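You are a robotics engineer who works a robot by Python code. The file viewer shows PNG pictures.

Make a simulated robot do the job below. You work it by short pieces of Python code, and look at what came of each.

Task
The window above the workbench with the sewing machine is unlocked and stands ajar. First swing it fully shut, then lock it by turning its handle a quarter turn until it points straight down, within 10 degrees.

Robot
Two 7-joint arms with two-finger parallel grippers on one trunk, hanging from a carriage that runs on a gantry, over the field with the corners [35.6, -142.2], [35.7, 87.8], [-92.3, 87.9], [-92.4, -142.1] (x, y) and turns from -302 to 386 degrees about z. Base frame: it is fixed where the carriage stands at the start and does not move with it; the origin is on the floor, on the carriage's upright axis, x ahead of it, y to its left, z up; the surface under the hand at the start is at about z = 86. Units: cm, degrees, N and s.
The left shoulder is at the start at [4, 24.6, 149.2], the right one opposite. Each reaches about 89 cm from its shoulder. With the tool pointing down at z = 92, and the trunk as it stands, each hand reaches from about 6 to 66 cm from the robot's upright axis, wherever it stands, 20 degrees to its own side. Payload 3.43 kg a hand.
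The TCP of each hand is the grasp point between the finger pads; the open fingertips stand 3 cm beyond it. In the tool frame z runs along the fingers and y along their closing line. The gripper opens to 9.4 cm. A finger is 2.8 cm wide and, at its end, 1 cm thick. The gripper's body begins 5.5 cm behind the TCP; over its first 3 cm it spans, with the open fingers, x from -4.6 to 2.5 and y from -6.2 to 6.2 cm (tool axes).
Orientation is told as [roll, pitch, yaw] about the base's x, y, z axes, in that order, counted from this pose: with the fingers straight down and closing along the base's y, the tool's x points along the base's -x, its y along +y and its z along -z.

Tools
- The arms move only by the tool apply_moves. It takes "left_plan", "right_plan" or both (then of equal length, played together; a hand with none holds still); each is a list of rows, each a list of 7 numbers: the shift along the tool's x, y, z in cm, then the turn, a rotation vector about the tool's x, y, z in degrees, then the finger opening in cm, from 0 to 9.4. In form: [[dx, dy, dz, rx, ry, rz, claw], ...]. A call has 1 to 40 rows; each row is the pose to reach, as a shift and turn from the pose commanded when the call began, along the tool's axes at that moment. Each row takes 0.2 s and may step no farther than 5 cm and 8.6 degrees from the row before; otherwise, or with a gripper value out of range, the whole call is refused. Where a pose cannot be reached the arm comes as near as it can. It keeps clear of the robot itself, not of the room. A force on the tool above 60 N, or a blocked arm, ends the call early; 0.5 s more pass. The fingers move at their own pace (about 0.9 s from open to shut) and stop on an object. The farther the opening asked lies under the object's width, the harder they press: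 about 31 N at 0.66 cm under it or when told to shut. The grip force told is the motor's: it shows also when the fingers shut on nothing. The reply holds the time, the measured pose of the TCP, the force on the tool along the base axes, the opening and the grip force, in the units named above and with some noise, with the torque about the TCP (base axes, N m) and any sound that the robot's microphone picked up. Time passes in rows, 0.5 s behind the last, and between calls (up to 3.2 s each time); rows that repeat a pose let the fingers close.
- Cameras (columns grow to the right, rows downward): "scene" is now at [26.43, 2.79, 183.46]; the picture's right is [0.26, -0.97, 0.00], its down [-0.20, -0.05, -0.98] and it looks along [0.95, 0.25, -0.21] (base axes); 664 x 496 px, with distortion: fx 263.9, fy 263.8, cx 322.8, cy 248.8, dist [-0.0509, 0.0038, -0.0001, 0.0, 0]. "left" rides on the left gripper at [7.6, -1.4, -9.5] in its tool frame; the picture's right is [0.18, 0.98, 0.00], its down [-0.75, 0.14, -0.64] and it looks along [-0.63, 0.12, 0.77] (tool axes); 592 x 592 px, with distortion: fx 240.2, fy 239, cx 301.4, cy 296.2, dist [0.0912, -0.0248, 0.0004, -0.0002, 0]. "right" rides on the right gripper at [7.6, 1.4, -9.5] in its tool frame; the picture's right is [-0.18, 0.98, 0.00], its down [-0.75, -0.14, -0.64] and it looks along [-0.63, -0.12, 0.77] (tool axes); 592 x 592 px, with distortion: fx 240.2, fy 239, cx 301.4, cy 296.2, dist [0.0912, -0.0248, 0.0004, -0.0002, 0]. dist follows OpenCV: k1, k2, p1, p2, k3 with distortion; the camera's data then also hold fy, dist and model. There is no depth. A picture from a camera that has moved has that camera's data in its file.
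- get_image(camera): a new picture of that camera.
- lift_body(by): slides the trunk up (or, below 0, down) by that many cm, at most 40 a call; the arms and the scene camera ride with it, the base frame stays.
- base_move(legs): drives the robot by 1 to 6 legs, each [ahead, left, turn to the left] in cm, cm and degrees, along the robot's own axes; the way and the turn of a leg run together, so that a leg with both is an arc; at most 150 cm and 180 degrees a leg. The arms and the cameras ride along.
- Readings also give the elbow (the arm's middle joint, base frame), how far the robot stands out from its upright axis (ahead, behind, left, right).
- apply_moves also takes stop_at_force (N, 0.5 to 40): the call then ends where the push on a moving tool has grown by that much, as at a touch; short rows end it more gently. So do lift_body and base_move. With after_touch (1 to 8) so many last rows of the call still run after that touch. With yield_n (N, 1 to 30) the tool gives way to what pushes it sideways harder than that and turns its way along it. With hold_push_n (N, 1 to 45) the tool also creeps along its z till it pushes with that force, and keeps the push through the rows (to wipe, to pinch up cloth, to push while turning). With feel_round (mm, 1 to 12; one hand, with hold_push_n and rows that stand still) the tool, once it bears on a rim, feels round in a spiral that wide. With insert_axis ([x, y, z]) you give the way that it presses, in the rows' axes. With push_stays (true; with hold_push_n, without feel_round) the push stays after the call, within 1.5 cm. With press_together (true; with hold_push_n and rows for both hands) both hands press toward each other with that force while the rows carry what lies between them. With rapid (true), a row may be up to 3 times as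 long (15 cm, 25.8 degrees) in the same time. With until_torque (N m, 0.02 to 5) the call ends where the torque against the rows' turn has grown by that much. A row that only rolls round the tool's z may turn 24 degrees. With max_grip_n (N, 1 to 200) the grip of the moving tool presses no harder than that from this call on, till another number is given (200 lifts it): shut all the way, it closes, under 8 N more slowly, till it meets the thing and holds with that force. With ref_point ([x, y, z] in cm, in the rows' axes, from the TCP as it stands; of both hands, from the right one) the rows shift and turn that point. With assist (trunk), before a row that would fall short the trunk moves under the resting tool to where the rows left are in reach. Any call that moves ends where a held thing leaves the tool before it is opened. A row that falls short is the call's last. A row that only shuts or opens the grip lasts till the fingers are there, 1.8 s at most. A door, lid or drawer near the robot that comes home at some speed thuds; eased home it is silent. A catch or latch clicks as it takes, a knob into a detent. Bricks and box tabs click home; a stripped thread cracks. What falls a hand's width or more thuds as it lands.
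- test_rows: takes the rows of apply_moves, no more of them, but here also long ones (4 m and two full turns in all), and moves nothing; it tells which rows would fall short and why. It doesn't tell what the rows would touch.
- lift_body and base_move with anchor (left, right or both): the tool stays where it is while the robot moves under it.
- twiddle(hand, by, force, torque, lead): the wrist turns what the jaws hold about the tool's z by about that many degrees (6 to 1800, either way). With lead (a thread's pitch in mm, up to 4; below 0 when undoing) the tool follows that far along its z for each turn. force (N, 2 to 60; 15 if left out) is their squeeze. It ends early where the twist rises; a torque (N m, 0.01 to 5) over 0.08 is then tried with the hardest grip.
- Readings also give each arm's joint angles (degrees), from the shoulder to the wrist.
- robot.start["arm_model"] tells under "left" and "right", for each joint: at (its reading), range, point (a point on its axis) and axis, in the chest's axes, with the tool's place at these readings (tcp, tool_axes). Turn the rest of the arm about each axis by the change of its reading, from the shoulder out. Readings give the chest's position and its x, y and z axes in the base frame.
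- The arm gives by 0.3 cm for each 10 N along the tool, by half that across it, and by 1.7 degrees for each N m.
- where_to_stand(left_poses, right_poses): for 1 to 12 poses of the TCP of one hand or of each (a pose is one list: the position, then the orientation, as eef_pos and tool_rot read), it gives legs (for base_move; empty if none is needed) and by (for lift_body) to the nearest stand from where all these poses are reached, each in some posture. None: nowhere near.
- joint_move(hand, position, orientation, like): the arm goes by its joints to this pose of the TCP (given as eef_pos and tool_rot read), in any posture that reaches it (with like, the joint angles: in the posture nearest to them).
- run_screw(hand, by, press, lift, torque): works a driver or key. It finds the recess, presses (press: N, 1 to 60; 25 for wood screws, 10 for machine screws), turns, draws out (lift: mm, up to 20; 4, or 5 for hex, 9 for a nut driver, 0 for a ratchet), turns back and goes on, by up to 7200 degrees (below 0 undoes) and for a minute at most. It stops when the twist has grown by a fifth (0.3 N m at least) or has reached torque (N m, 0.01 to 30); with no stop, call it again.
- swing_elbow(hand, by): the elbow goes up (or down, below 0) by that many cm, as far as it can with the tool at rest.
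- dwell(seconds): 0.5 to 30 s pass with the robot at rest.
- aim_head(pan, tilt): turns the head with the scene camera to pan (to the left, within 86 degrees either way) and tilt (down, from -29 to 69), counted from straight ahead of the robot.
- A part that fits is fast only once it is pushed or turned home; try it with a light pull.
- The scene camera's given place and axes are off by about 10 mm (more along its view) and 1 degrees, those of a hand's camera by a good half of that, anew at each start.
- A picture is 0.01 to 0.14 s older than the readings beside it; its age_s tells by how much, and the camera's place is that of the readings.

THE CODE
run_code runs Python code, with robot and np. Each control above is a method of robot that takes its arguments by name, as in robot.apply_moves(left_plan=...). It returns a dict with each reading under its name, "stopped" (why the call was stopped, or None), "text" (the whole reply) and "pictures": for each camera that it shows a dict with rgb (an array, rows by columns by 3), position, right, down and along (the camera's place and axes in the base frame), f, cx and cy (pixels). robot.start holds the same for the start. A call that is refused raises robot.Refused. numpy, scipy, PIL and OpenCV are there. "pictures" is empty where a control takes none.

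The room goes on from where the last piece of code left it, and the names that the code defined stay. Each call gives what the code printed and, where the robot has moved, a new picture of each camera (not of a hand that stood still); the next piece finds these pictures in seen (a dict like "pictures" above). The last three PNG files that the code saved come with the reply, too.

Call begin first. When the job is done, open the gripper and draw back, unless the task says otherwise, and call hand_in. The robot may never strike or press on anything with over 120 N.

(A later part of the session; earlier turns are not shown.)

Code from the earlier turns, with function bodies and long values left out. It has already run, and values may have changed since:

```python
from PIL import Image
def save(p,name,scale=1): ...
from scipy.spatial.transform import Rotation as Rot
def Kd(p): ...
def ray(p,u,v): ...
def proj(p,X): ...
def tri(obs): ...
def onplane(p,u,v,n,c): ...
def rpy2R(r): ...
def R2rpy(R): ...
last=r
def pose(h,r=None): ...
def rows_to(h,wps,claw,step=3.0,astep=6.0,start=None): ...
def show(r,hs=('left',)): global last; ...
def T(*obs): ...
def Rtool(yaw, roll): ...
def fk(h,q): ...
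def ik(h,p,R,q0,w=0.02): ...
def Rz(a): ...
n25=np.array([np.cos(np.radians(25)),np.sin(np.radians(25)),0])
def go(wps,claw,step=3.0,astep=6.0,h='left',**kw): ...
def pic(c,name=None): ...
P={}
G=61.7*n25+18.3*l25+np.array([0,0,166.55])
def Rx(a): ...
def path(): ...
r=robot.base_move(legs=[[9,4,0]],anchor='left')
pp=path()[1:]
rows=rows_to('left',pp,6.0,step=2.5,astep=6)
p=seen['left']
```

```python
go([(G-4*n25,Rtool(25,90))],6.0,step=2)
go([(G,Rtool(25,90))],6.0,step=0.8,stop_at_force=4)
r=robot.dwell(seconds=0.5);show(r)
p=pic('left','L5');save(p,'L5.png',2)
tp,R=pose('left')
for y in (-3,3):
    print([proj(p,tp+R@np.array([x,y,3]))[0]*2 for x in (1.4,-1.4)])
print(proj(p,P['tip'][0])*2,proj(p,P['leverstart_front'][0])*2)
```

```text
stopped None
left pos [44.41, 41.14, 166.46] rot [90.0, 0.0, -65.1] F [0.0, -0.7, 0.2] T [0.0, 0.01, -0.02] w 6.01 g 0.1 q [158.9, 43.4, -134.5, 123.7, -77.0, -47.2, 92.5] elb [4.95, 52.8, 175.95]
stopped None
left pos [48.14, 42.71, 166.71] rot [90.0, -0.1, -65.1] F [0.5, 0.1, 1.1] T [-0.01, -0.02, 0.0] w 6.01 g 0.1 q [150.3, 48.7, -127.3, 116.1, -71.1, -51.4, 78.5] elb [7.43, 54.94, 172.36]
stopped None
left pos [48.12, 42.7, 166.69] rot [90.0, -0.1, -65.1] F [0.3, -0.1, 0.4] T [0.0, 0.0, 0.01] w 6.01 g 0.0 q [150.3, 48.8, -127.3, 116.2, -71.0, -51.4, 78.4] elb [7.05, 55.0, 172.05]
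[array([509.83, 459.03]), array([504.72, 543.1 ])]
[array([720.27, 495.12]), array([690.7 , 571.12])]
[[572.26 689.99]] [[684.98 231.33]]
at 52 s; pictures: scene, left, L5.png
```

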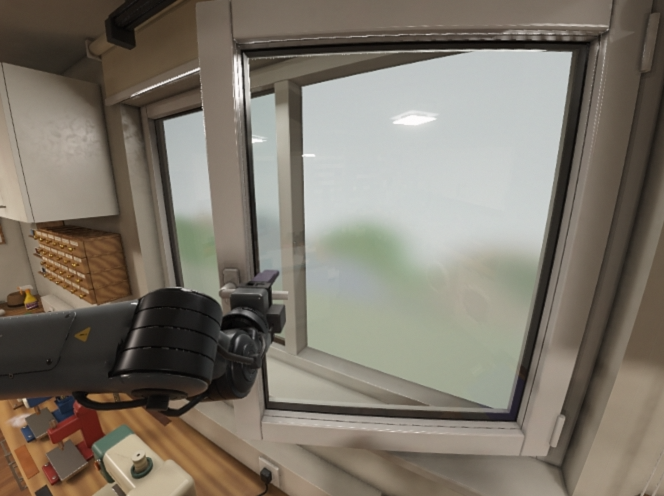

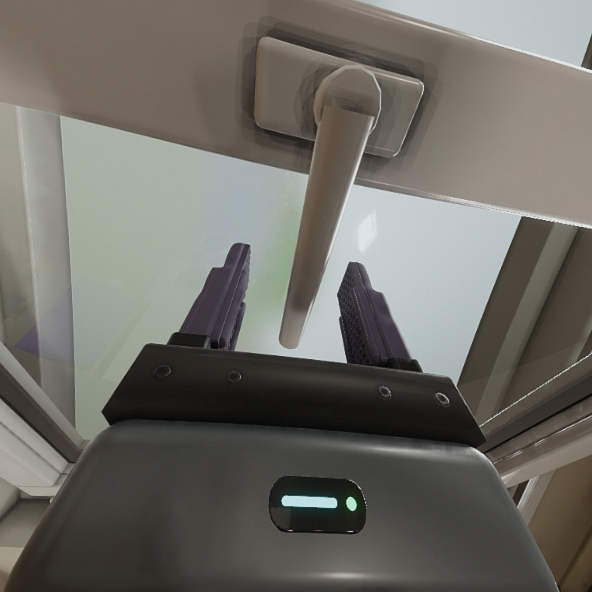

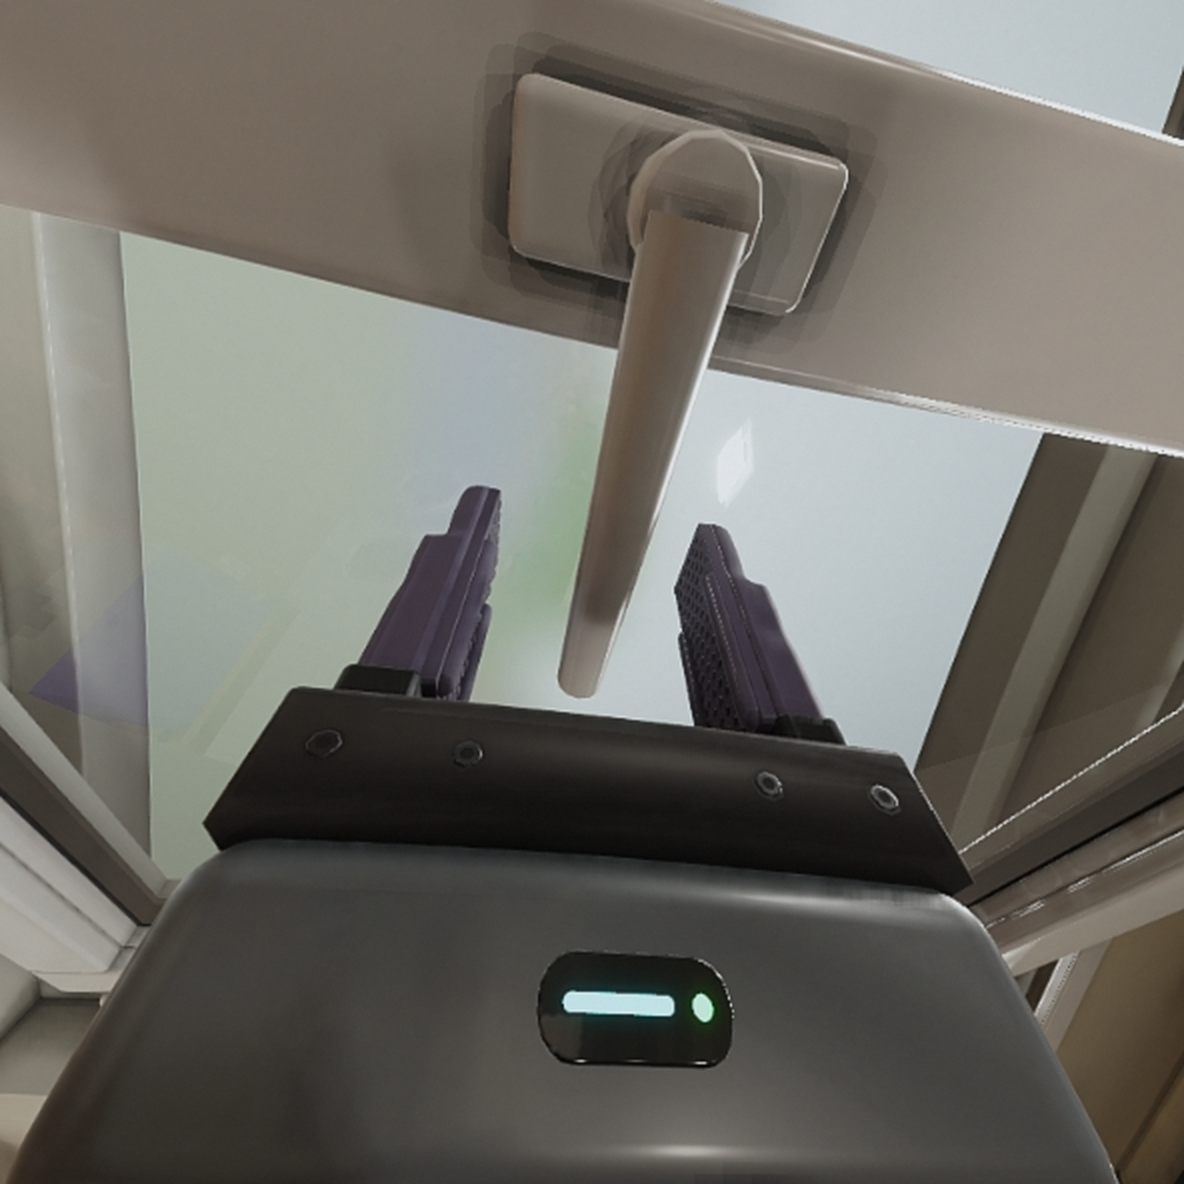

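```python
G2=G+0.6*n25+np.array([0,0,0.25])
go([(G2,Rtool(25,90))],3.0,step=0.3,stop_at_force=4)
r=robot.apply_moves(left_plan=[[0,0,0,0,0,0,0.0]]*5);show(r)
r=robot.dwell(seconds=0.5);show(r)
```

```text
stopped None
left pos [48.77, 42.73, 166.73] rot [90.0, 0.0, -65.0] F [0.6, 0.5, 0.0] T [-0.02, 0.0, 0.03] w 2.99 g 0.0 q [147.5, 50.0, -124.4, 114.9, -70.7, -52.6, 75.7] elb [7.74, 55.4, 171.5]
stopped None
left pos [48.67, 42.74, 166.78] rot [90.1, 0.0, -65.0] F [-0.2, 0.2, 3.2] T [-0.14, 0.07, 0.15] w 2.14 g 31.1 q [147.6, 50.0, -124.4, 114.8, -70.7, -52.6, 75.7] elb [7.74, 55.4, 171.5]
stopped None
left pos [48.67, 42.73, 166.78] rot [90.1, 0.0, -65.0] F [0.7, -0.7, 3.0] T [-0.06, -0.05, 0.34] w 2.14 g 31.1 q [147.6, 50.0, -124.4, 114.8, -70.7, -52.6, 75.6] elb [7.74, 55.4, 171.5]
at 55 s; pictures: scene, left
```

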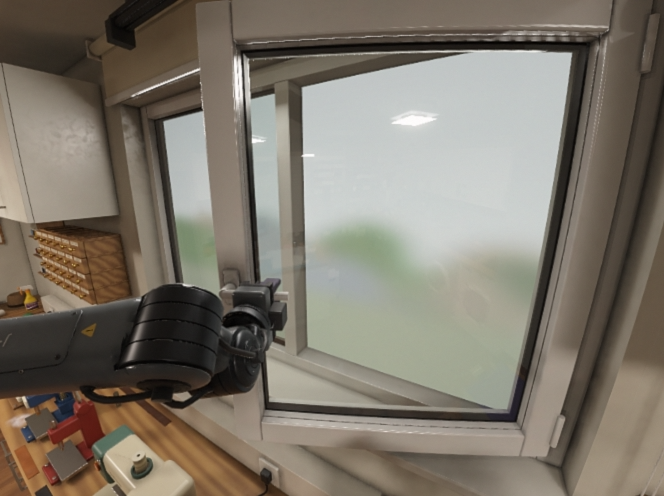

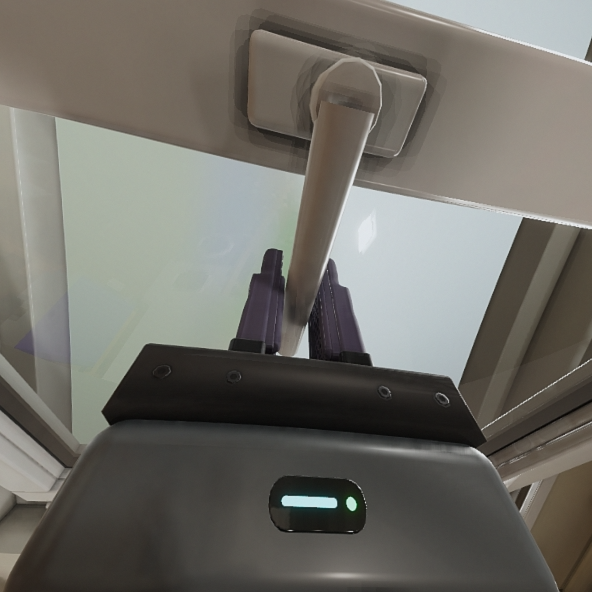

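```python
H=np.array([77.2,-10.9,0]);log=[]
def arc(da,step=1.0,stop=15,dr=0,dz=0):
    p0,Ra=pose('left')
    n=int(np.ceil(abs(da)/step));rows=[]
    rad=(p0-H)*[1,1,0];rad/=np.linalg.norm(rad)
    for i in range(1,n+1):
        Q=Rz(-da*i/n);p=H+Q@(p0+(rad*dr+np.array([0,0,dz]))*i/n-H)
        rows.append([*map(float,Ra.T@(p-p0)),*map(float,Rot.from_matrix(Ra.T@Q@Ra).as_rotvec(degrees=True)),0.0])
    r=robot.apply_moves(left_plan=rows,stop_at_force=stop);show(r)
    snd=[l for l in r['text'].split('\n') if 'sound' in l or 'heard' in l]
    if snd: print(snd)
    st=r['stopped']
    r=robot.dwell(seconds=0.5);last.update(r)
    p,R=pose('left');print('  F tool',R.T@np.array(r['left_force']),'T tool',R.T@np.array(r['left_torque']))
    log.append((p,R,np.array(r['left_force'])))
    return st
st=arc(5,step=0.5,dz=0.04)
if not st: st=arc(5,step=0.5)
```

```text
stopped None
left pos [53.62, 45.09, 166.72] rot [90.0, 0.2, -69.9] F [-2.2, 1.4, 0.0] T [-0.22, 0.03, 0.22] w 2.14 g 31.4 q [142.4, 56.8, -123.4, 107.5, -46.1, -50.4, 48.4] elb [7.56, 58.05, 167.3]
  F tool [ 0.21  1.2  -0.56] T tool [ 0.21  0.13 -0.1 ]
stopped None
left pos [58.49, 47.1, 166.74] rot [90.2, 0.1, -74.9] F [-0.4, 3.2, 1.3] T [-0.16, 0.16, 0.11] w 2.14 g 30.9 q [137.4, 57.3, -124.1, 98.2, -28.7, -42.1, 33.5] elb [8.53, 58.17, 166.09]
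  F tool [2.95 1.19 0.59] T tool [-0.22 -0.1   0.05]
at 61 s; pictures: scene, left
```

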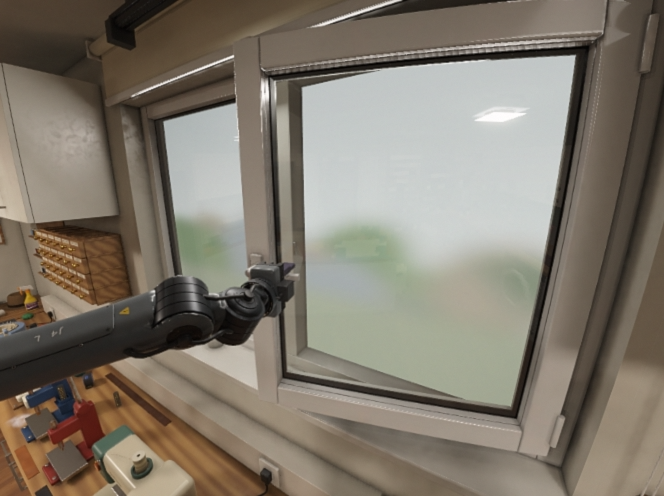

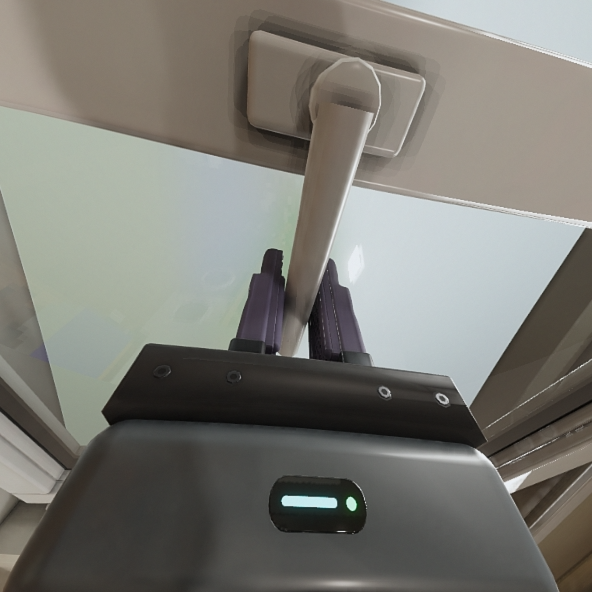

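```python
st=arc(5,step=0.5,dr=0.05)
if not st: st=arc(5,step=0.5,stop=12)
```

```text
stopped None
left pos [63.61, 48.38, 166.7] rot [90.1, 0.1, -79.9] F [-1.1, 2.2, 0.1] T [-0.08, 0.02, -0.02] w 2.14 g 31.0 q [130.0, 54.7, -120.8, 85.8, -19.2, -31.4, 25.4] elb [10.97, 57.12, 164.93]
  F tool [2.79 0.89 0.3 ] T tool [ 0.13 -0.04 -0.04]
stopped None
left pos [68.9, 49.45, 166.66] rot [89.9, 0.0, -85.1] F [-1.5, 1.7, 2.2] T [0.02, -0.01, -0.35] w 2.14 g 30.6 q [124.5, 48.4, -121.1, 70.5, -12.0, -18.4, 23.3] elb [14.42, 54.7, 164.74]
  F tool [ 3.34  1.9  -1.52] T tool [ 0.11 -0.16 -0.  ]
at 67 s; pictures: scene, left
```

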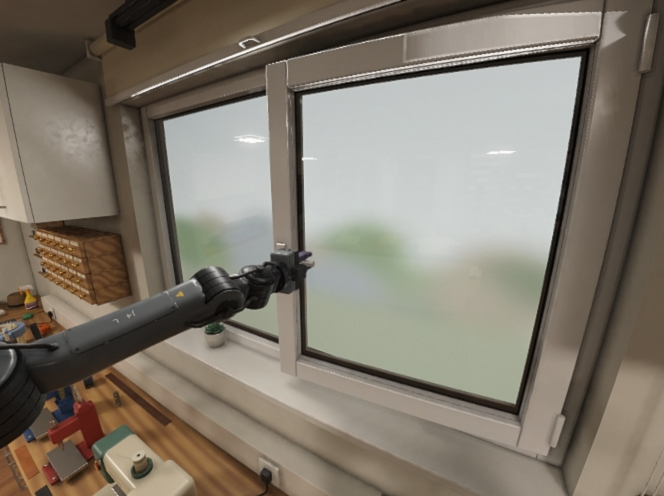

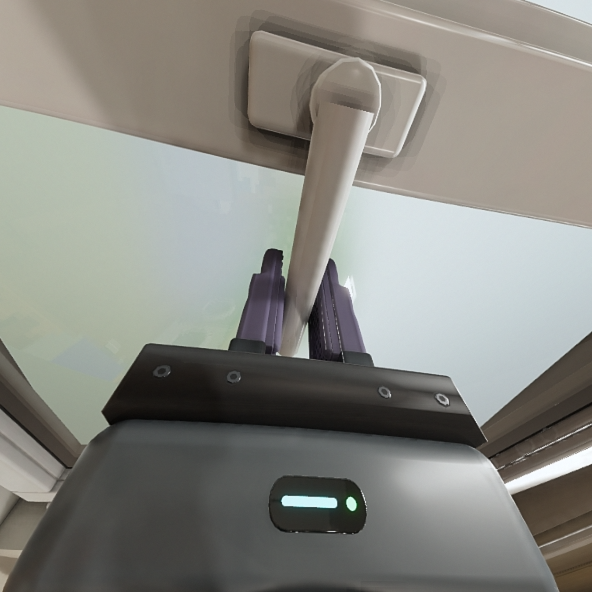

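```python
st=arc(3,step=0.3,stop=10,dr=0.05)
if not st: st=arc(3.5,step=0.15,stop=12)
```

```text
stopped None
left pos [72.15, 49.82, 166.74] rot [89.7, 0.0, -88.2] F [-0.9, -2.1, 0.0] T [0.05, -0.08, -0.18] w 2.14 g 31.1 q [120.0, 43.5, -119.8, 58.8, -9.0, -9.8, 22.6] elb [17.0, 52.64, 164.11]
  F tool [-3.31 -1.    0.2 ] T tool [ 0.02 -0.1   0.03]
stopped stopped in row 16 (left hand): the force on the tool changed by as much as was asked; the commanded pose now lies on the row's line, as far along as the tool got
left pos [73.91, 49.84, 166.9] rot [89.8, 0.0, -89.6] F [-1.9, -1.0, 0.1] T [0.03, 0.12, 0.01] w 2.14 g 31.5 q [116.9, 40.1, -118.5, 51.0, -7.3, -4.6, 22.1] elb [18.99, 50.77, 163.45]
  F tool [-2.28  1.49 -3.02] T tool [ 0.03  0.05 -0.02]
at 75 s; pictures: scene, left
```

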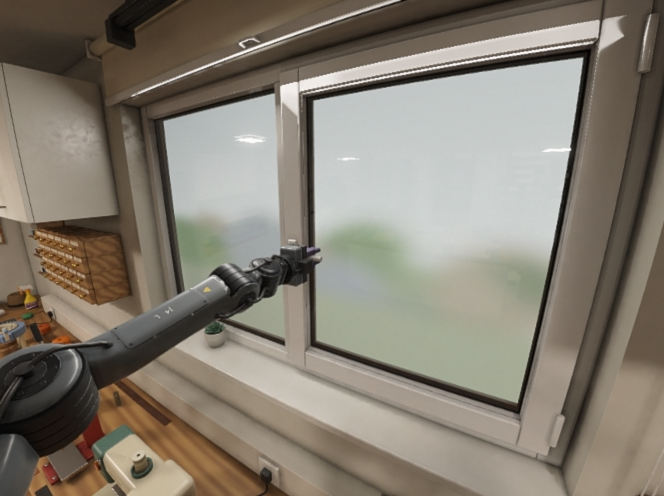

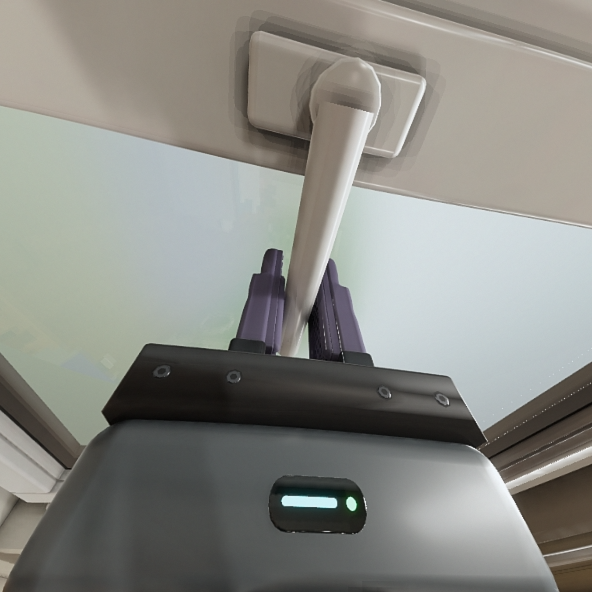

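```python
def snd(r):
    keys=('time:','left_','right_','trunk','robot x','stands','chest','head pan')
    x=[l for l in r['text'].split('\n') if not l.startswith(keys)]
    if x: print('  >>',x)
for i in range(7):
    r=robot.apply_moves(left_plan=[[0,0,0.2,0,0,0,0.]]*4);last=r;snd(r)
    print(r['left_eef_pos'],r['left_force'],r['left_torque'],r['left_gripper_width'],r['stopped'])
    if r['left_force'][0]<-20 or r['stopped']: break
```

```text
>> ["left joints allow a turn about the tool's z of: [210.0, -360.0]"]
[73.91, 49.84, 166.9] [-10.2, -4.1, 0.7] [0.01, -0.02, 0.07] 2.14 None
  >> ["left joints allow a turn about the tool's z of: [210.0, -360.0]"]
[73.92, 49.84, 166.9] [-12.8, -3.4, 0.3] [0.03, 0.02, 0.12] 2.14 None
  >> ["left joints allow a turn about the tool's z of: [210.0, -360.0]"]
[73.92, 49.84, 166.9] [-20.6, -4.3, 0.3] [0.02, 0.02, 0.04] 2.14 None
at 77 s; pictures: scene
```

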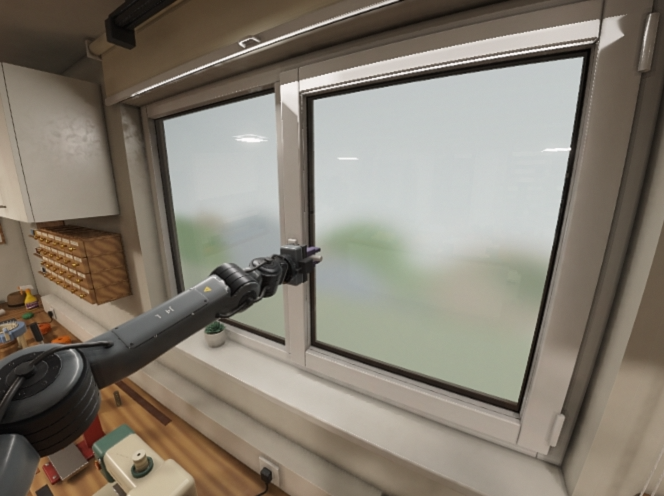

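```python
def snd(r):
    keys=('time:','left_','right_','trunk','robot x','stands','chest','head pan','left joints allow')
    x=[l for l in r['text'].split('\n') if not l.startswith(keys)]
    if x: print('  >>',x)
r=robot.apply_moves(left_plan=[[0.04,0,-0.15,0,0,0,0.]]*3);last=r;print(r['left_force'])
tl=[]
def state():
    global last
    r=robot.dwell(seconds=0.5);last=r;snd(r)
    p,R=pose('left');F=R.T@np.array(r['left_force']);Tq=R.T@np.array(r['left_torque'])
    ang=np.degrees(np.arctan2(R[2,0],R[1,0]))
    print('p',p,'ang %.1f'%ang,'Ft',F,'Tt',Tq,'w',r['left_gripper_width'],r['left_grasp_force'],'q',r['left_joint angles'])
    tl.append((p,ang,F,Tq));return p,ang,F,Tq
def turn(da,rad=7.4,shift=(0,0,0),step=1.5,stop=20):
    global last
    n=int(np.ceil(abs(da)/step))
    rows=[[*(float(s*i/n) for s in shift),0,0,float(da*i/n),0.] for i in range(1,n+1)]
    r=robot.apply_moves(left_plan=rows,ref_point=[rad,0,0],stop_at_force=stop);last=r;snd(r)
    if r['stopped']: print(r['stopped'])
    return r['stopped'],state()
state()
st,_=turn(6)
if not st: st,_=turn(9)
```

```text
[-17.2, -4.7, 0.1]
p [ 73.92  49.84 166.9 ] ang 0.0 Ft [ -5.41   0.24 -17.53] Tt [-0.    0.05  0.03] w 2.14 30.8 q [116.8, 39.9, -118.3, 50.6, -7.4, -4.4, 22.0]
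p [ 73.95  49.89 166.9 ] ang 4.1 Ft [ -3.73  10.11 -15.25] Tt [-0.1  -0.15 -0.91] w 2.24 31.4 q [116.9, 40.1, -119.5, 51.0, -5.5, -4.4, 18.6]
p [ 73.95  50.14 166.52] ang 12.7 Ft [  2.    21.61 -15.35] Tt [-0.07 -0.15 -1.04] w 2.55 30.4 q [117.6, 40.1, -122.6, 51.6, -3.6, -4.6, 11.9]
at 82 s; pictures: scene, left
```

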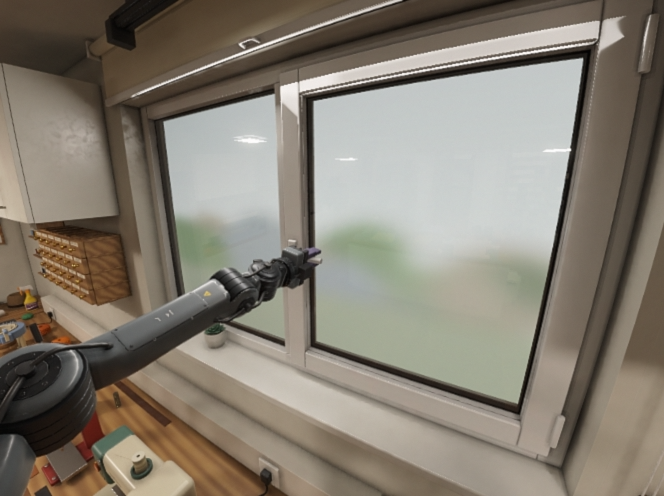

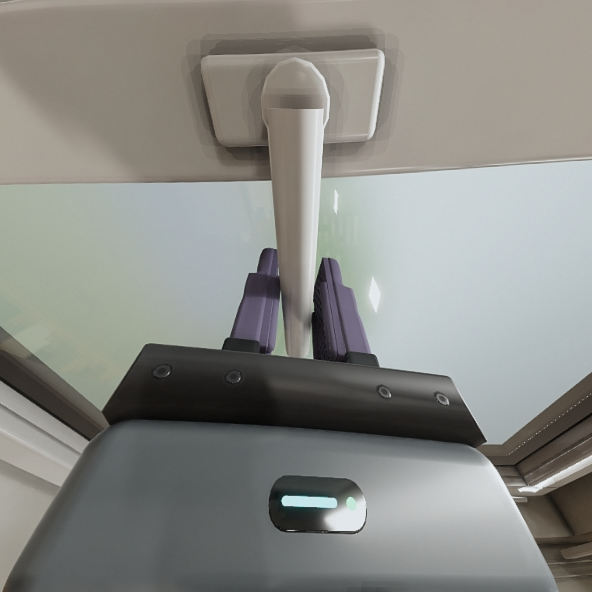

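```python
p=pic('left','L6');save(p,'L6.png',2)
ps=pic('scene','f');im=Image.fromarray(ps['rgb']).crop((220,40,400,400)).resize((720,1440),Image.LANCZOS);im.save('f.png')
xl=74.3;xp=77.4
a=onplane(p,296,110,[1,0,0],xl-0.6);b=onplane(p,298,350,[1,0,0],xl-0.6);print(a,b,np.degrees(np.arctan2(a[2]-b[2],a[1]-b[1])))
c=[onplane(p,u,v,[1,0,0],xp) for u,v in [(202,57),(384,49),(374,140),(220,146)]];print(np.array(c),np.mean(c,0))
```

```text
[ 73.7   57.28 166.58] [ 73.7   45.75 166.09] 2.4300777086428598
[[ 77.4   58.61 163.25]
 [ 77.4   58.58 169.87]
 [ 77.4   55.88 169.99]
 [ 77.4   55.93 163.15]] [ 77.4   57.25 166.57]
at 82 s; pictures: L6.png, f.png
```

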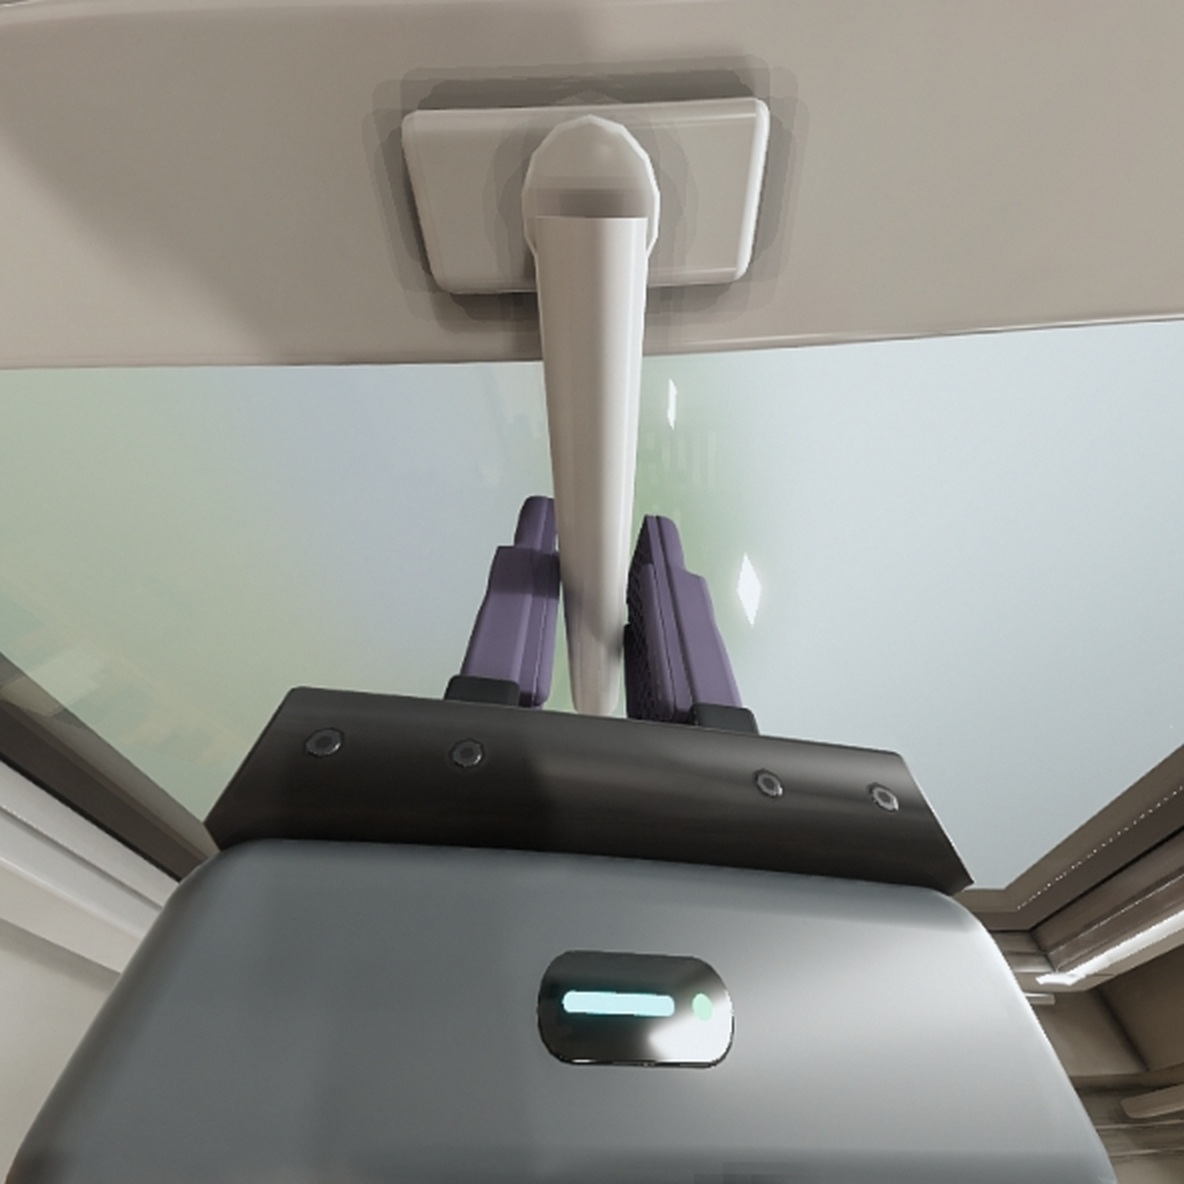

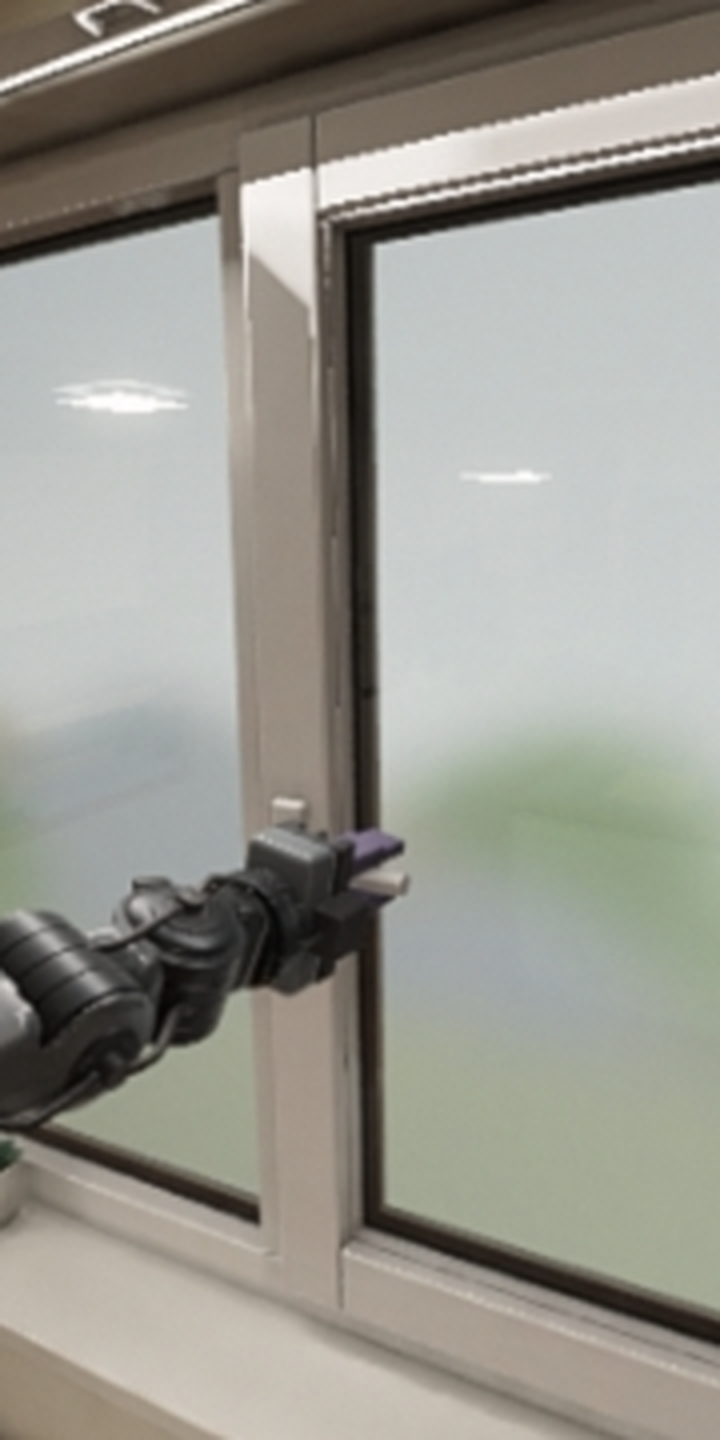

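```python
PVm=np.array([57.35,166.88])
def rep():
    p,ang,F,Tq=tl[-1]
    d=PVm-p[1:];la=np.degrees(np.arctan2(d[1],d[0]))
    R=pose('left')[1];Fb=R@F;Tb=R@Tq
    M=Tb[0]+np.cross(np.r_[0,-d]/100,Fb)[0]
    print('   lever by TCP %.1f  r %.2f  M %.2f'%(la,np.linalg.norm(d),M));return la,M
rep()
for i in range(3):
    r=robot.apply_moves(left_plan=[[-0.02,-0.15,0,0,0,-0.5,0.],[-0.04,-0.3,0,0,0,-1,0.],[-0.04,-0.3,0,0,0,-1,0.]]);last=r;snd(r)
    state();la,M=rep()
    if abs(M)>3.3: break
```

```text
lever by TCP 2.9  r 7.22  M -2.58
p [ 73.95  50.14 166.5 ] ang 12.5 Ft [  0.27  25.72 -12.98] Tt [-0.01 -0.17 -0.7 ] w 2.51 31.1 q [117.3, 40.3, -122.3, 51.8, -3.2, -4.8, 11.9]
   lever by TCP 3.0  r 7.22  M -2.50
p [ 73.99  50.19 166.22] ang 11.8 Ft [ -0.41  27.08 -12.16] Tt [-0.02 -0.09 -0.59] w 2.43 31.1 q [117.0, 40.5, -121.9, 52.0, -3.1, -4.8, 12.3]
   lever by TCP 5.3  r 7.19  M -2.50
p [ 73.9   50.05 165.89] ang 10.8 Ft [ -2.39  26.71 -15.34] Tt [-0.02 -0.15 -0.56] w 2.26 30.8 q [116.5, 40.8, -121.4, 52.3, -2.5, -5.2, 12.8]
   lever by TCP 7.7  r 7.37  M -2.47
at 86 s; pictures: scene, left
```

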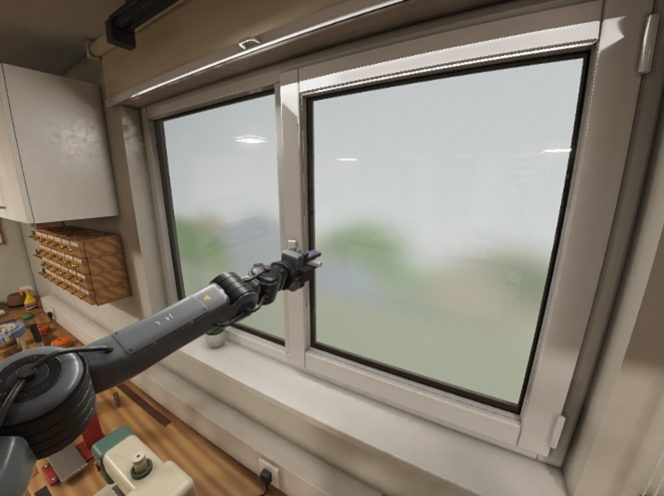

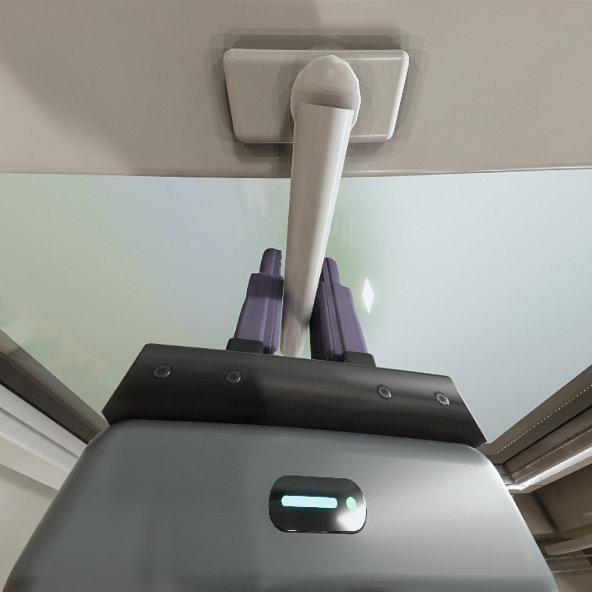

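```python
def turnstep(da,stop=14):
    global last
    p,ang,F,Tq=tl[-1]
    d=PVm-p[1:];la=np.degrees(np.arctan2(d[1],d[0]))
    dx=float(np.clip(F[0]*0.04,-0.4,0.4)); dz=float(np.clip((F[2]+14)*0.02,-0.15,0.15))
    drot=float(np.clip((la+2.0-ang)*0.7,-2,2))
    c=np.array([7.3,F[1]*0.07,0])
    n=int(np.ceil(da/1.5));rows=[]
    for i in range(1,n+1):
        Q=Rz(da*i/n);s=c+Q@(np.array([dx,0,dz])*i/n-c)
        rows.append([*map(float,s),0,0,float((da+drot)*i/n),0.])
    r=robot.apply_moves(left_plan=rows,stop_at_force=stop);last=r;snd(r)
    if r['stopped']: print(r['stopped'])
    state();la,M=rep();return r['stopped'],la,M
for i in range(4):
    st,la,M=turnstep(9)
    if st or abs(M)>3.6: break
```

```text
p [ 74.04  50.22 164.76] ang 18.5 Ft [ -2.96  25.2  -15.03] Tt [-0.04 -0.16 -0.7 ] w 2.25 30.5 q [115.4, 41.5, -120.8, 52.7, -2.1, -5.2, 4.3]
   lever by TCP 16.6  r 7.44  M -2.54
p [ 73.95  50.71 163.41] ang 27.8 Ft [ -5.42  24.42 -15.88] Tt [-0.04 -0.14 -0.76] w 2.25 31.2 q [115.6, 41.5, -124.2, 52.9, 0.3, -5.0, -2.9]
   lever by TCP 27.6  r 7.49  M -2.55
p [ 74.01  51.31 162.32] ang 38.0 Ft [ -1.56  23.83 -14.11] Tt [-0.06 -0.16 -0.89] w 2.3 30.7 q [113.7, 42.4, -122.0, 52.6, 0.4, -4.4, -15.0]
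   lever by TCP 37.1  r 7.57  M -2.66
p [ 74.06  52.04 161.38] ang 47.6 Ft [  0.21  22.53 -17.12] Tt [ 0.02 -0.11 -0.8 ] w 2.39 30.7 q [113.1, 42.6, -122.7, 51.7, 1.6, -3.5, -24.2]
   lever by TCP 46.0  r 7.65  M -2.49
at 94 s; pictures: scene, left
```

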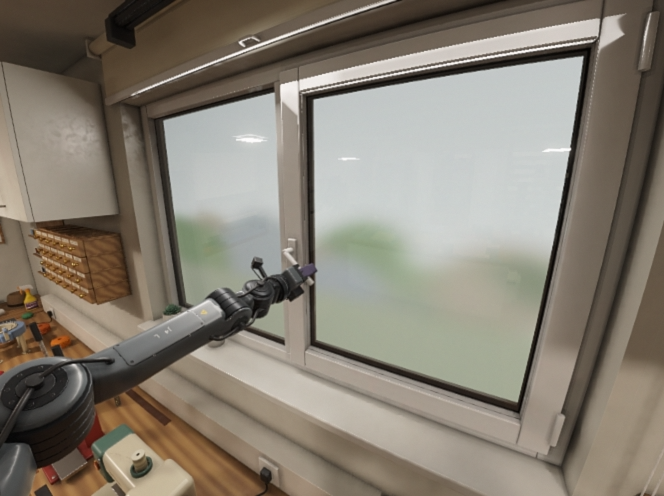

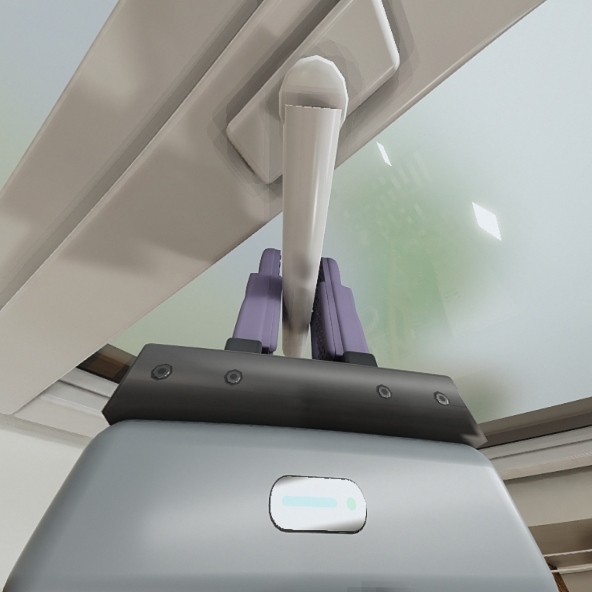

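```python
PVm=np.array([57.75,166.85]);rep()
for i in range(4):
    st,la,M=turnstep(9)
    if st or abs(M)>3.6 or la>76: break
```

```text
lever by TCP 43.8  r 7.91  M -2.54
p [ 73.93  52.77 160.6 ] ang 55.6 Ft [ -4.68  25.75 -14.52] Tt [-0.06 -0.14 -0.71] w 2.42 30.9 q [111.3, 43.4, -120.9, 51.0, 1.8, -2.5, -33.8]
   lever by TCP 51.5  r 7.99  M -2.71
p [ 73.98  53.67 159.89] ang 63.2 Ft [ -2.91  26.26 -13.55] Tt [-0.07 -0.19 -0.65] w 2.37 30.8 q [111.4, 43.1, -123.7, 49.7, 3.6, -1.5, -39.5]
   lever by TCP 59.6  r 8.07  M -2.72
p [ 73.97  54.68 159.3 ] ang 71.0 Ft [ -6.84  27.16 -17.37] Tt [ 0.02 -0.1  -0.6 ] w 2.34 30.6 q [110.3, 43.1, -123.4, 47.8, 4.1, 0.1, -47.4]
   lever by TCP 67.9  r 8.15  M -2.75
p [ 74.    55.96 158.89] ang 79.3 Ft [ -4.04  25.91 -14.35] Tt [ 0.01 -0.14 -0.67] w 2.37 31.1 q [109.0, 43.3, -122.2, 45.7, 4.4, 1.9, -56.5]
   lever by TCP 77.3  r 8.16  M -2.75
at 103 s; pictures: scene, left
```

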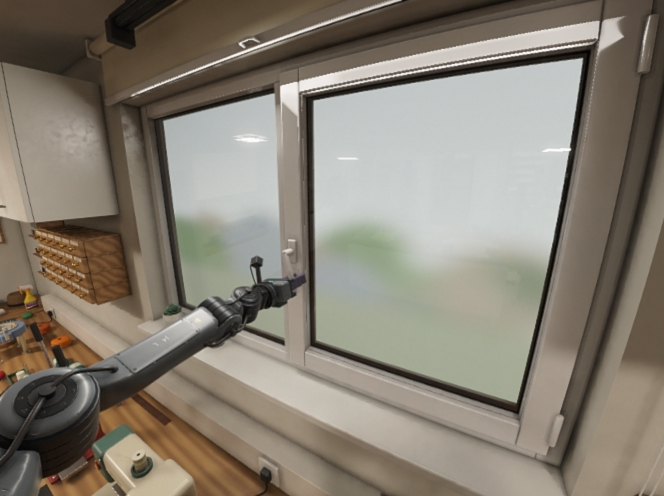

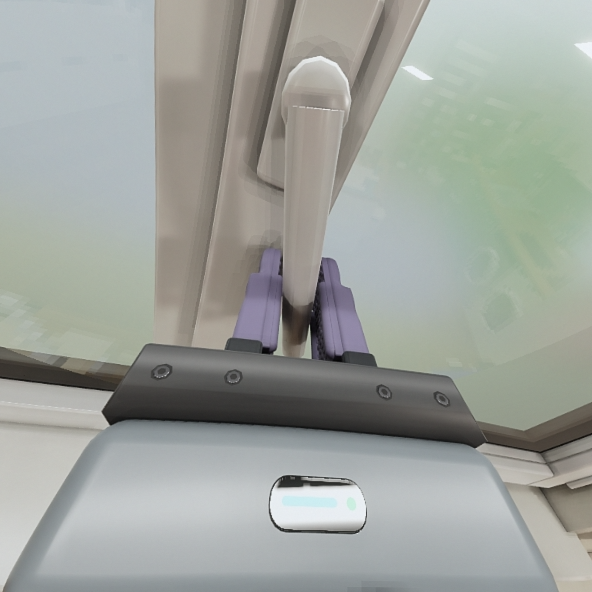

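```python
def lever_img(p,uv1,uv2,x=73.8):
    a=onplane(p,*uv1,[1,0,0],x);b=onplane(p,*uv2,[1,0,0],x);return a,b,np.degrees(np.arctan2(a[2]-b[2],a[1]-b[1]))
print(lever_img(seen['left'],(314,108),(295,345)))
for i in range(2):
    st,la,M=turnstep(4.5,stop=10)
    if st or abs(M)>3.4: break
p=pic('left');save(p,'L7.png',2)
```

```text
(array([ 73.8 ,  58.05, 165.57]), array([ 73.8 ,  54.66, 154.79]), np.float64(72.55524981850334))
p [ 74.05  56.59 158.72] ang 83.9 Ft [ -2.25  26.13 -15.62] Tt [ 0.07 -0.07 -0.65] w 2.37 31.2 q [108.9, 42.9, -123.8, 44.2, 5.6, 3.1, -59.5]
   lever by TCP 81.9  r 8.21  M -2.75
p [ 74.02  57.26 158.54] ang 88.1 Ft [ -1.18  25.16 -15.28] Tt [-0.08 -0.19 -0.7 ] w 2.37 30.9 q [108.6, 42.8, -123.2, 42.7, 5.1, 4.3, -64.2]
   lever by TCP 86.6  r 8.32  M -2.76
at 105 s; pictures: scene, left, L7.png
```

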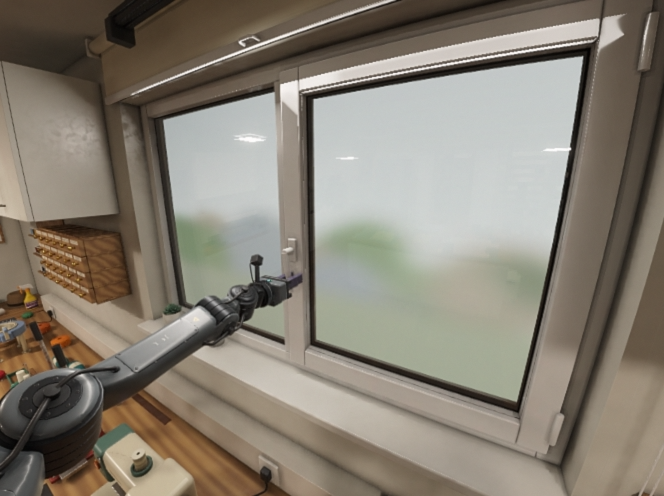

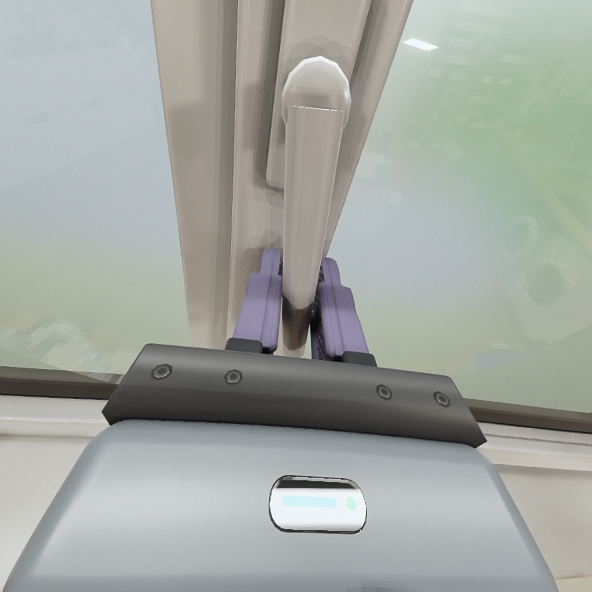

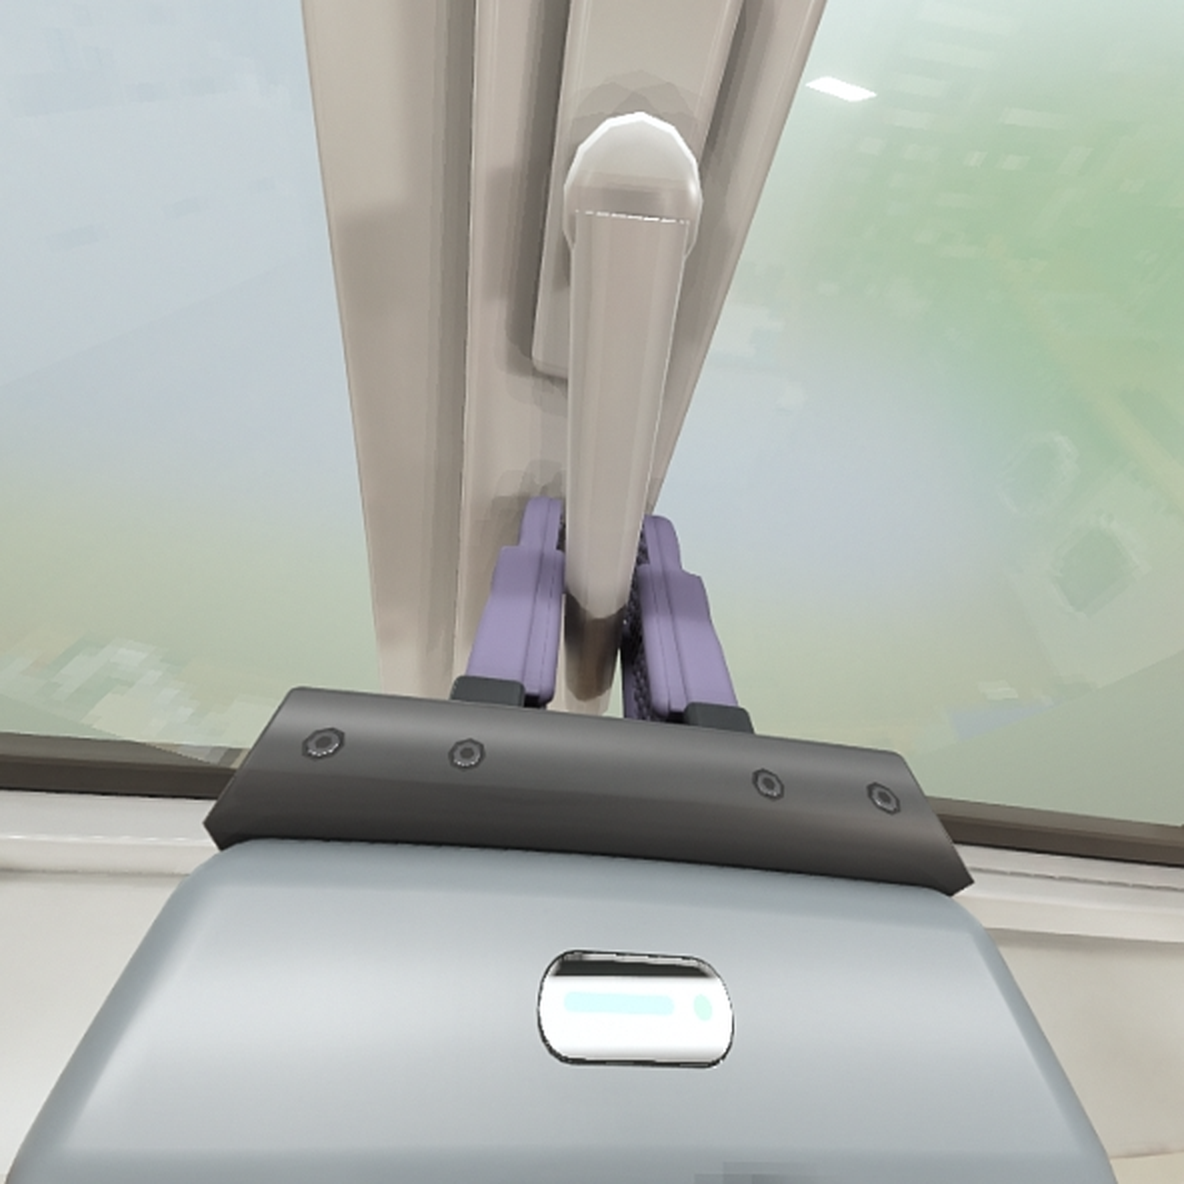

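```python
print(lever_img(p,(316,108),(295,345)))
PVm=np.array([58.3,166.87]);rep()
for i in range(4):
    la,M=rep()
    if la>89.3: break
    st,la,M=turnstep(min(3.5,max(1.5,90-la)),stop=8)
    if st or abs(M)>3.4: break
p=pic('left');save(p,'L8.png',2)
```

```text
(array([ 73.8 ,  58.17, 165.6 ]), array([ 73.8 ,  56.55, 154.52]), np.float64(81.66969131300382))
   lever by TCP 82.9  r 8.39  M -2.76
   lever by TCP 82.9  r 8.39  M -2.76
p [ 73.94  57.49 158.49] ang 90.0 Ft [ -0.08  27.04 -14.69] Tt [ 0.03 -0.06 -0.64] w 2.33 31.1 q [108.6, 42.5, -123.9, 41.9, 5.3, 5.0, -65.4]
   lever by TCP 84.5  r 8.42  M -2.88
   lever by TCP 84.5  r 8.42  M -2.88
p [ 73.96  57.9  158.45] ang 91.8 Ft [  0.09  27.47 -15.48] Tt [ 0.03 -0.15 -0.55] w 2.3 31.1 q [108.5, 42.2, -124.5, 40.8, 5.8, 5.7, -66.5]
   lever by TCP 87.3  r 8.43  M -2.83
   lever by TCP 87.3  r 8.43  M -2.83
p [ 73.99  58.21 158.43] ang 92.3 Ft [  0.32  28.48 -13.76] Tt [ 0.01 -0.13 -0.5 ] w 2.27 30.5 q [108.1, 42.1, -124.6, 39.8, 6.3, 6.7, -66.9]
   lever by TCP 89.4  r 8.44  M -2.87
   lever by TCP 89.4  r 8.44  M -2.87
at 110 s; pictures: scene, left, L8.png
```

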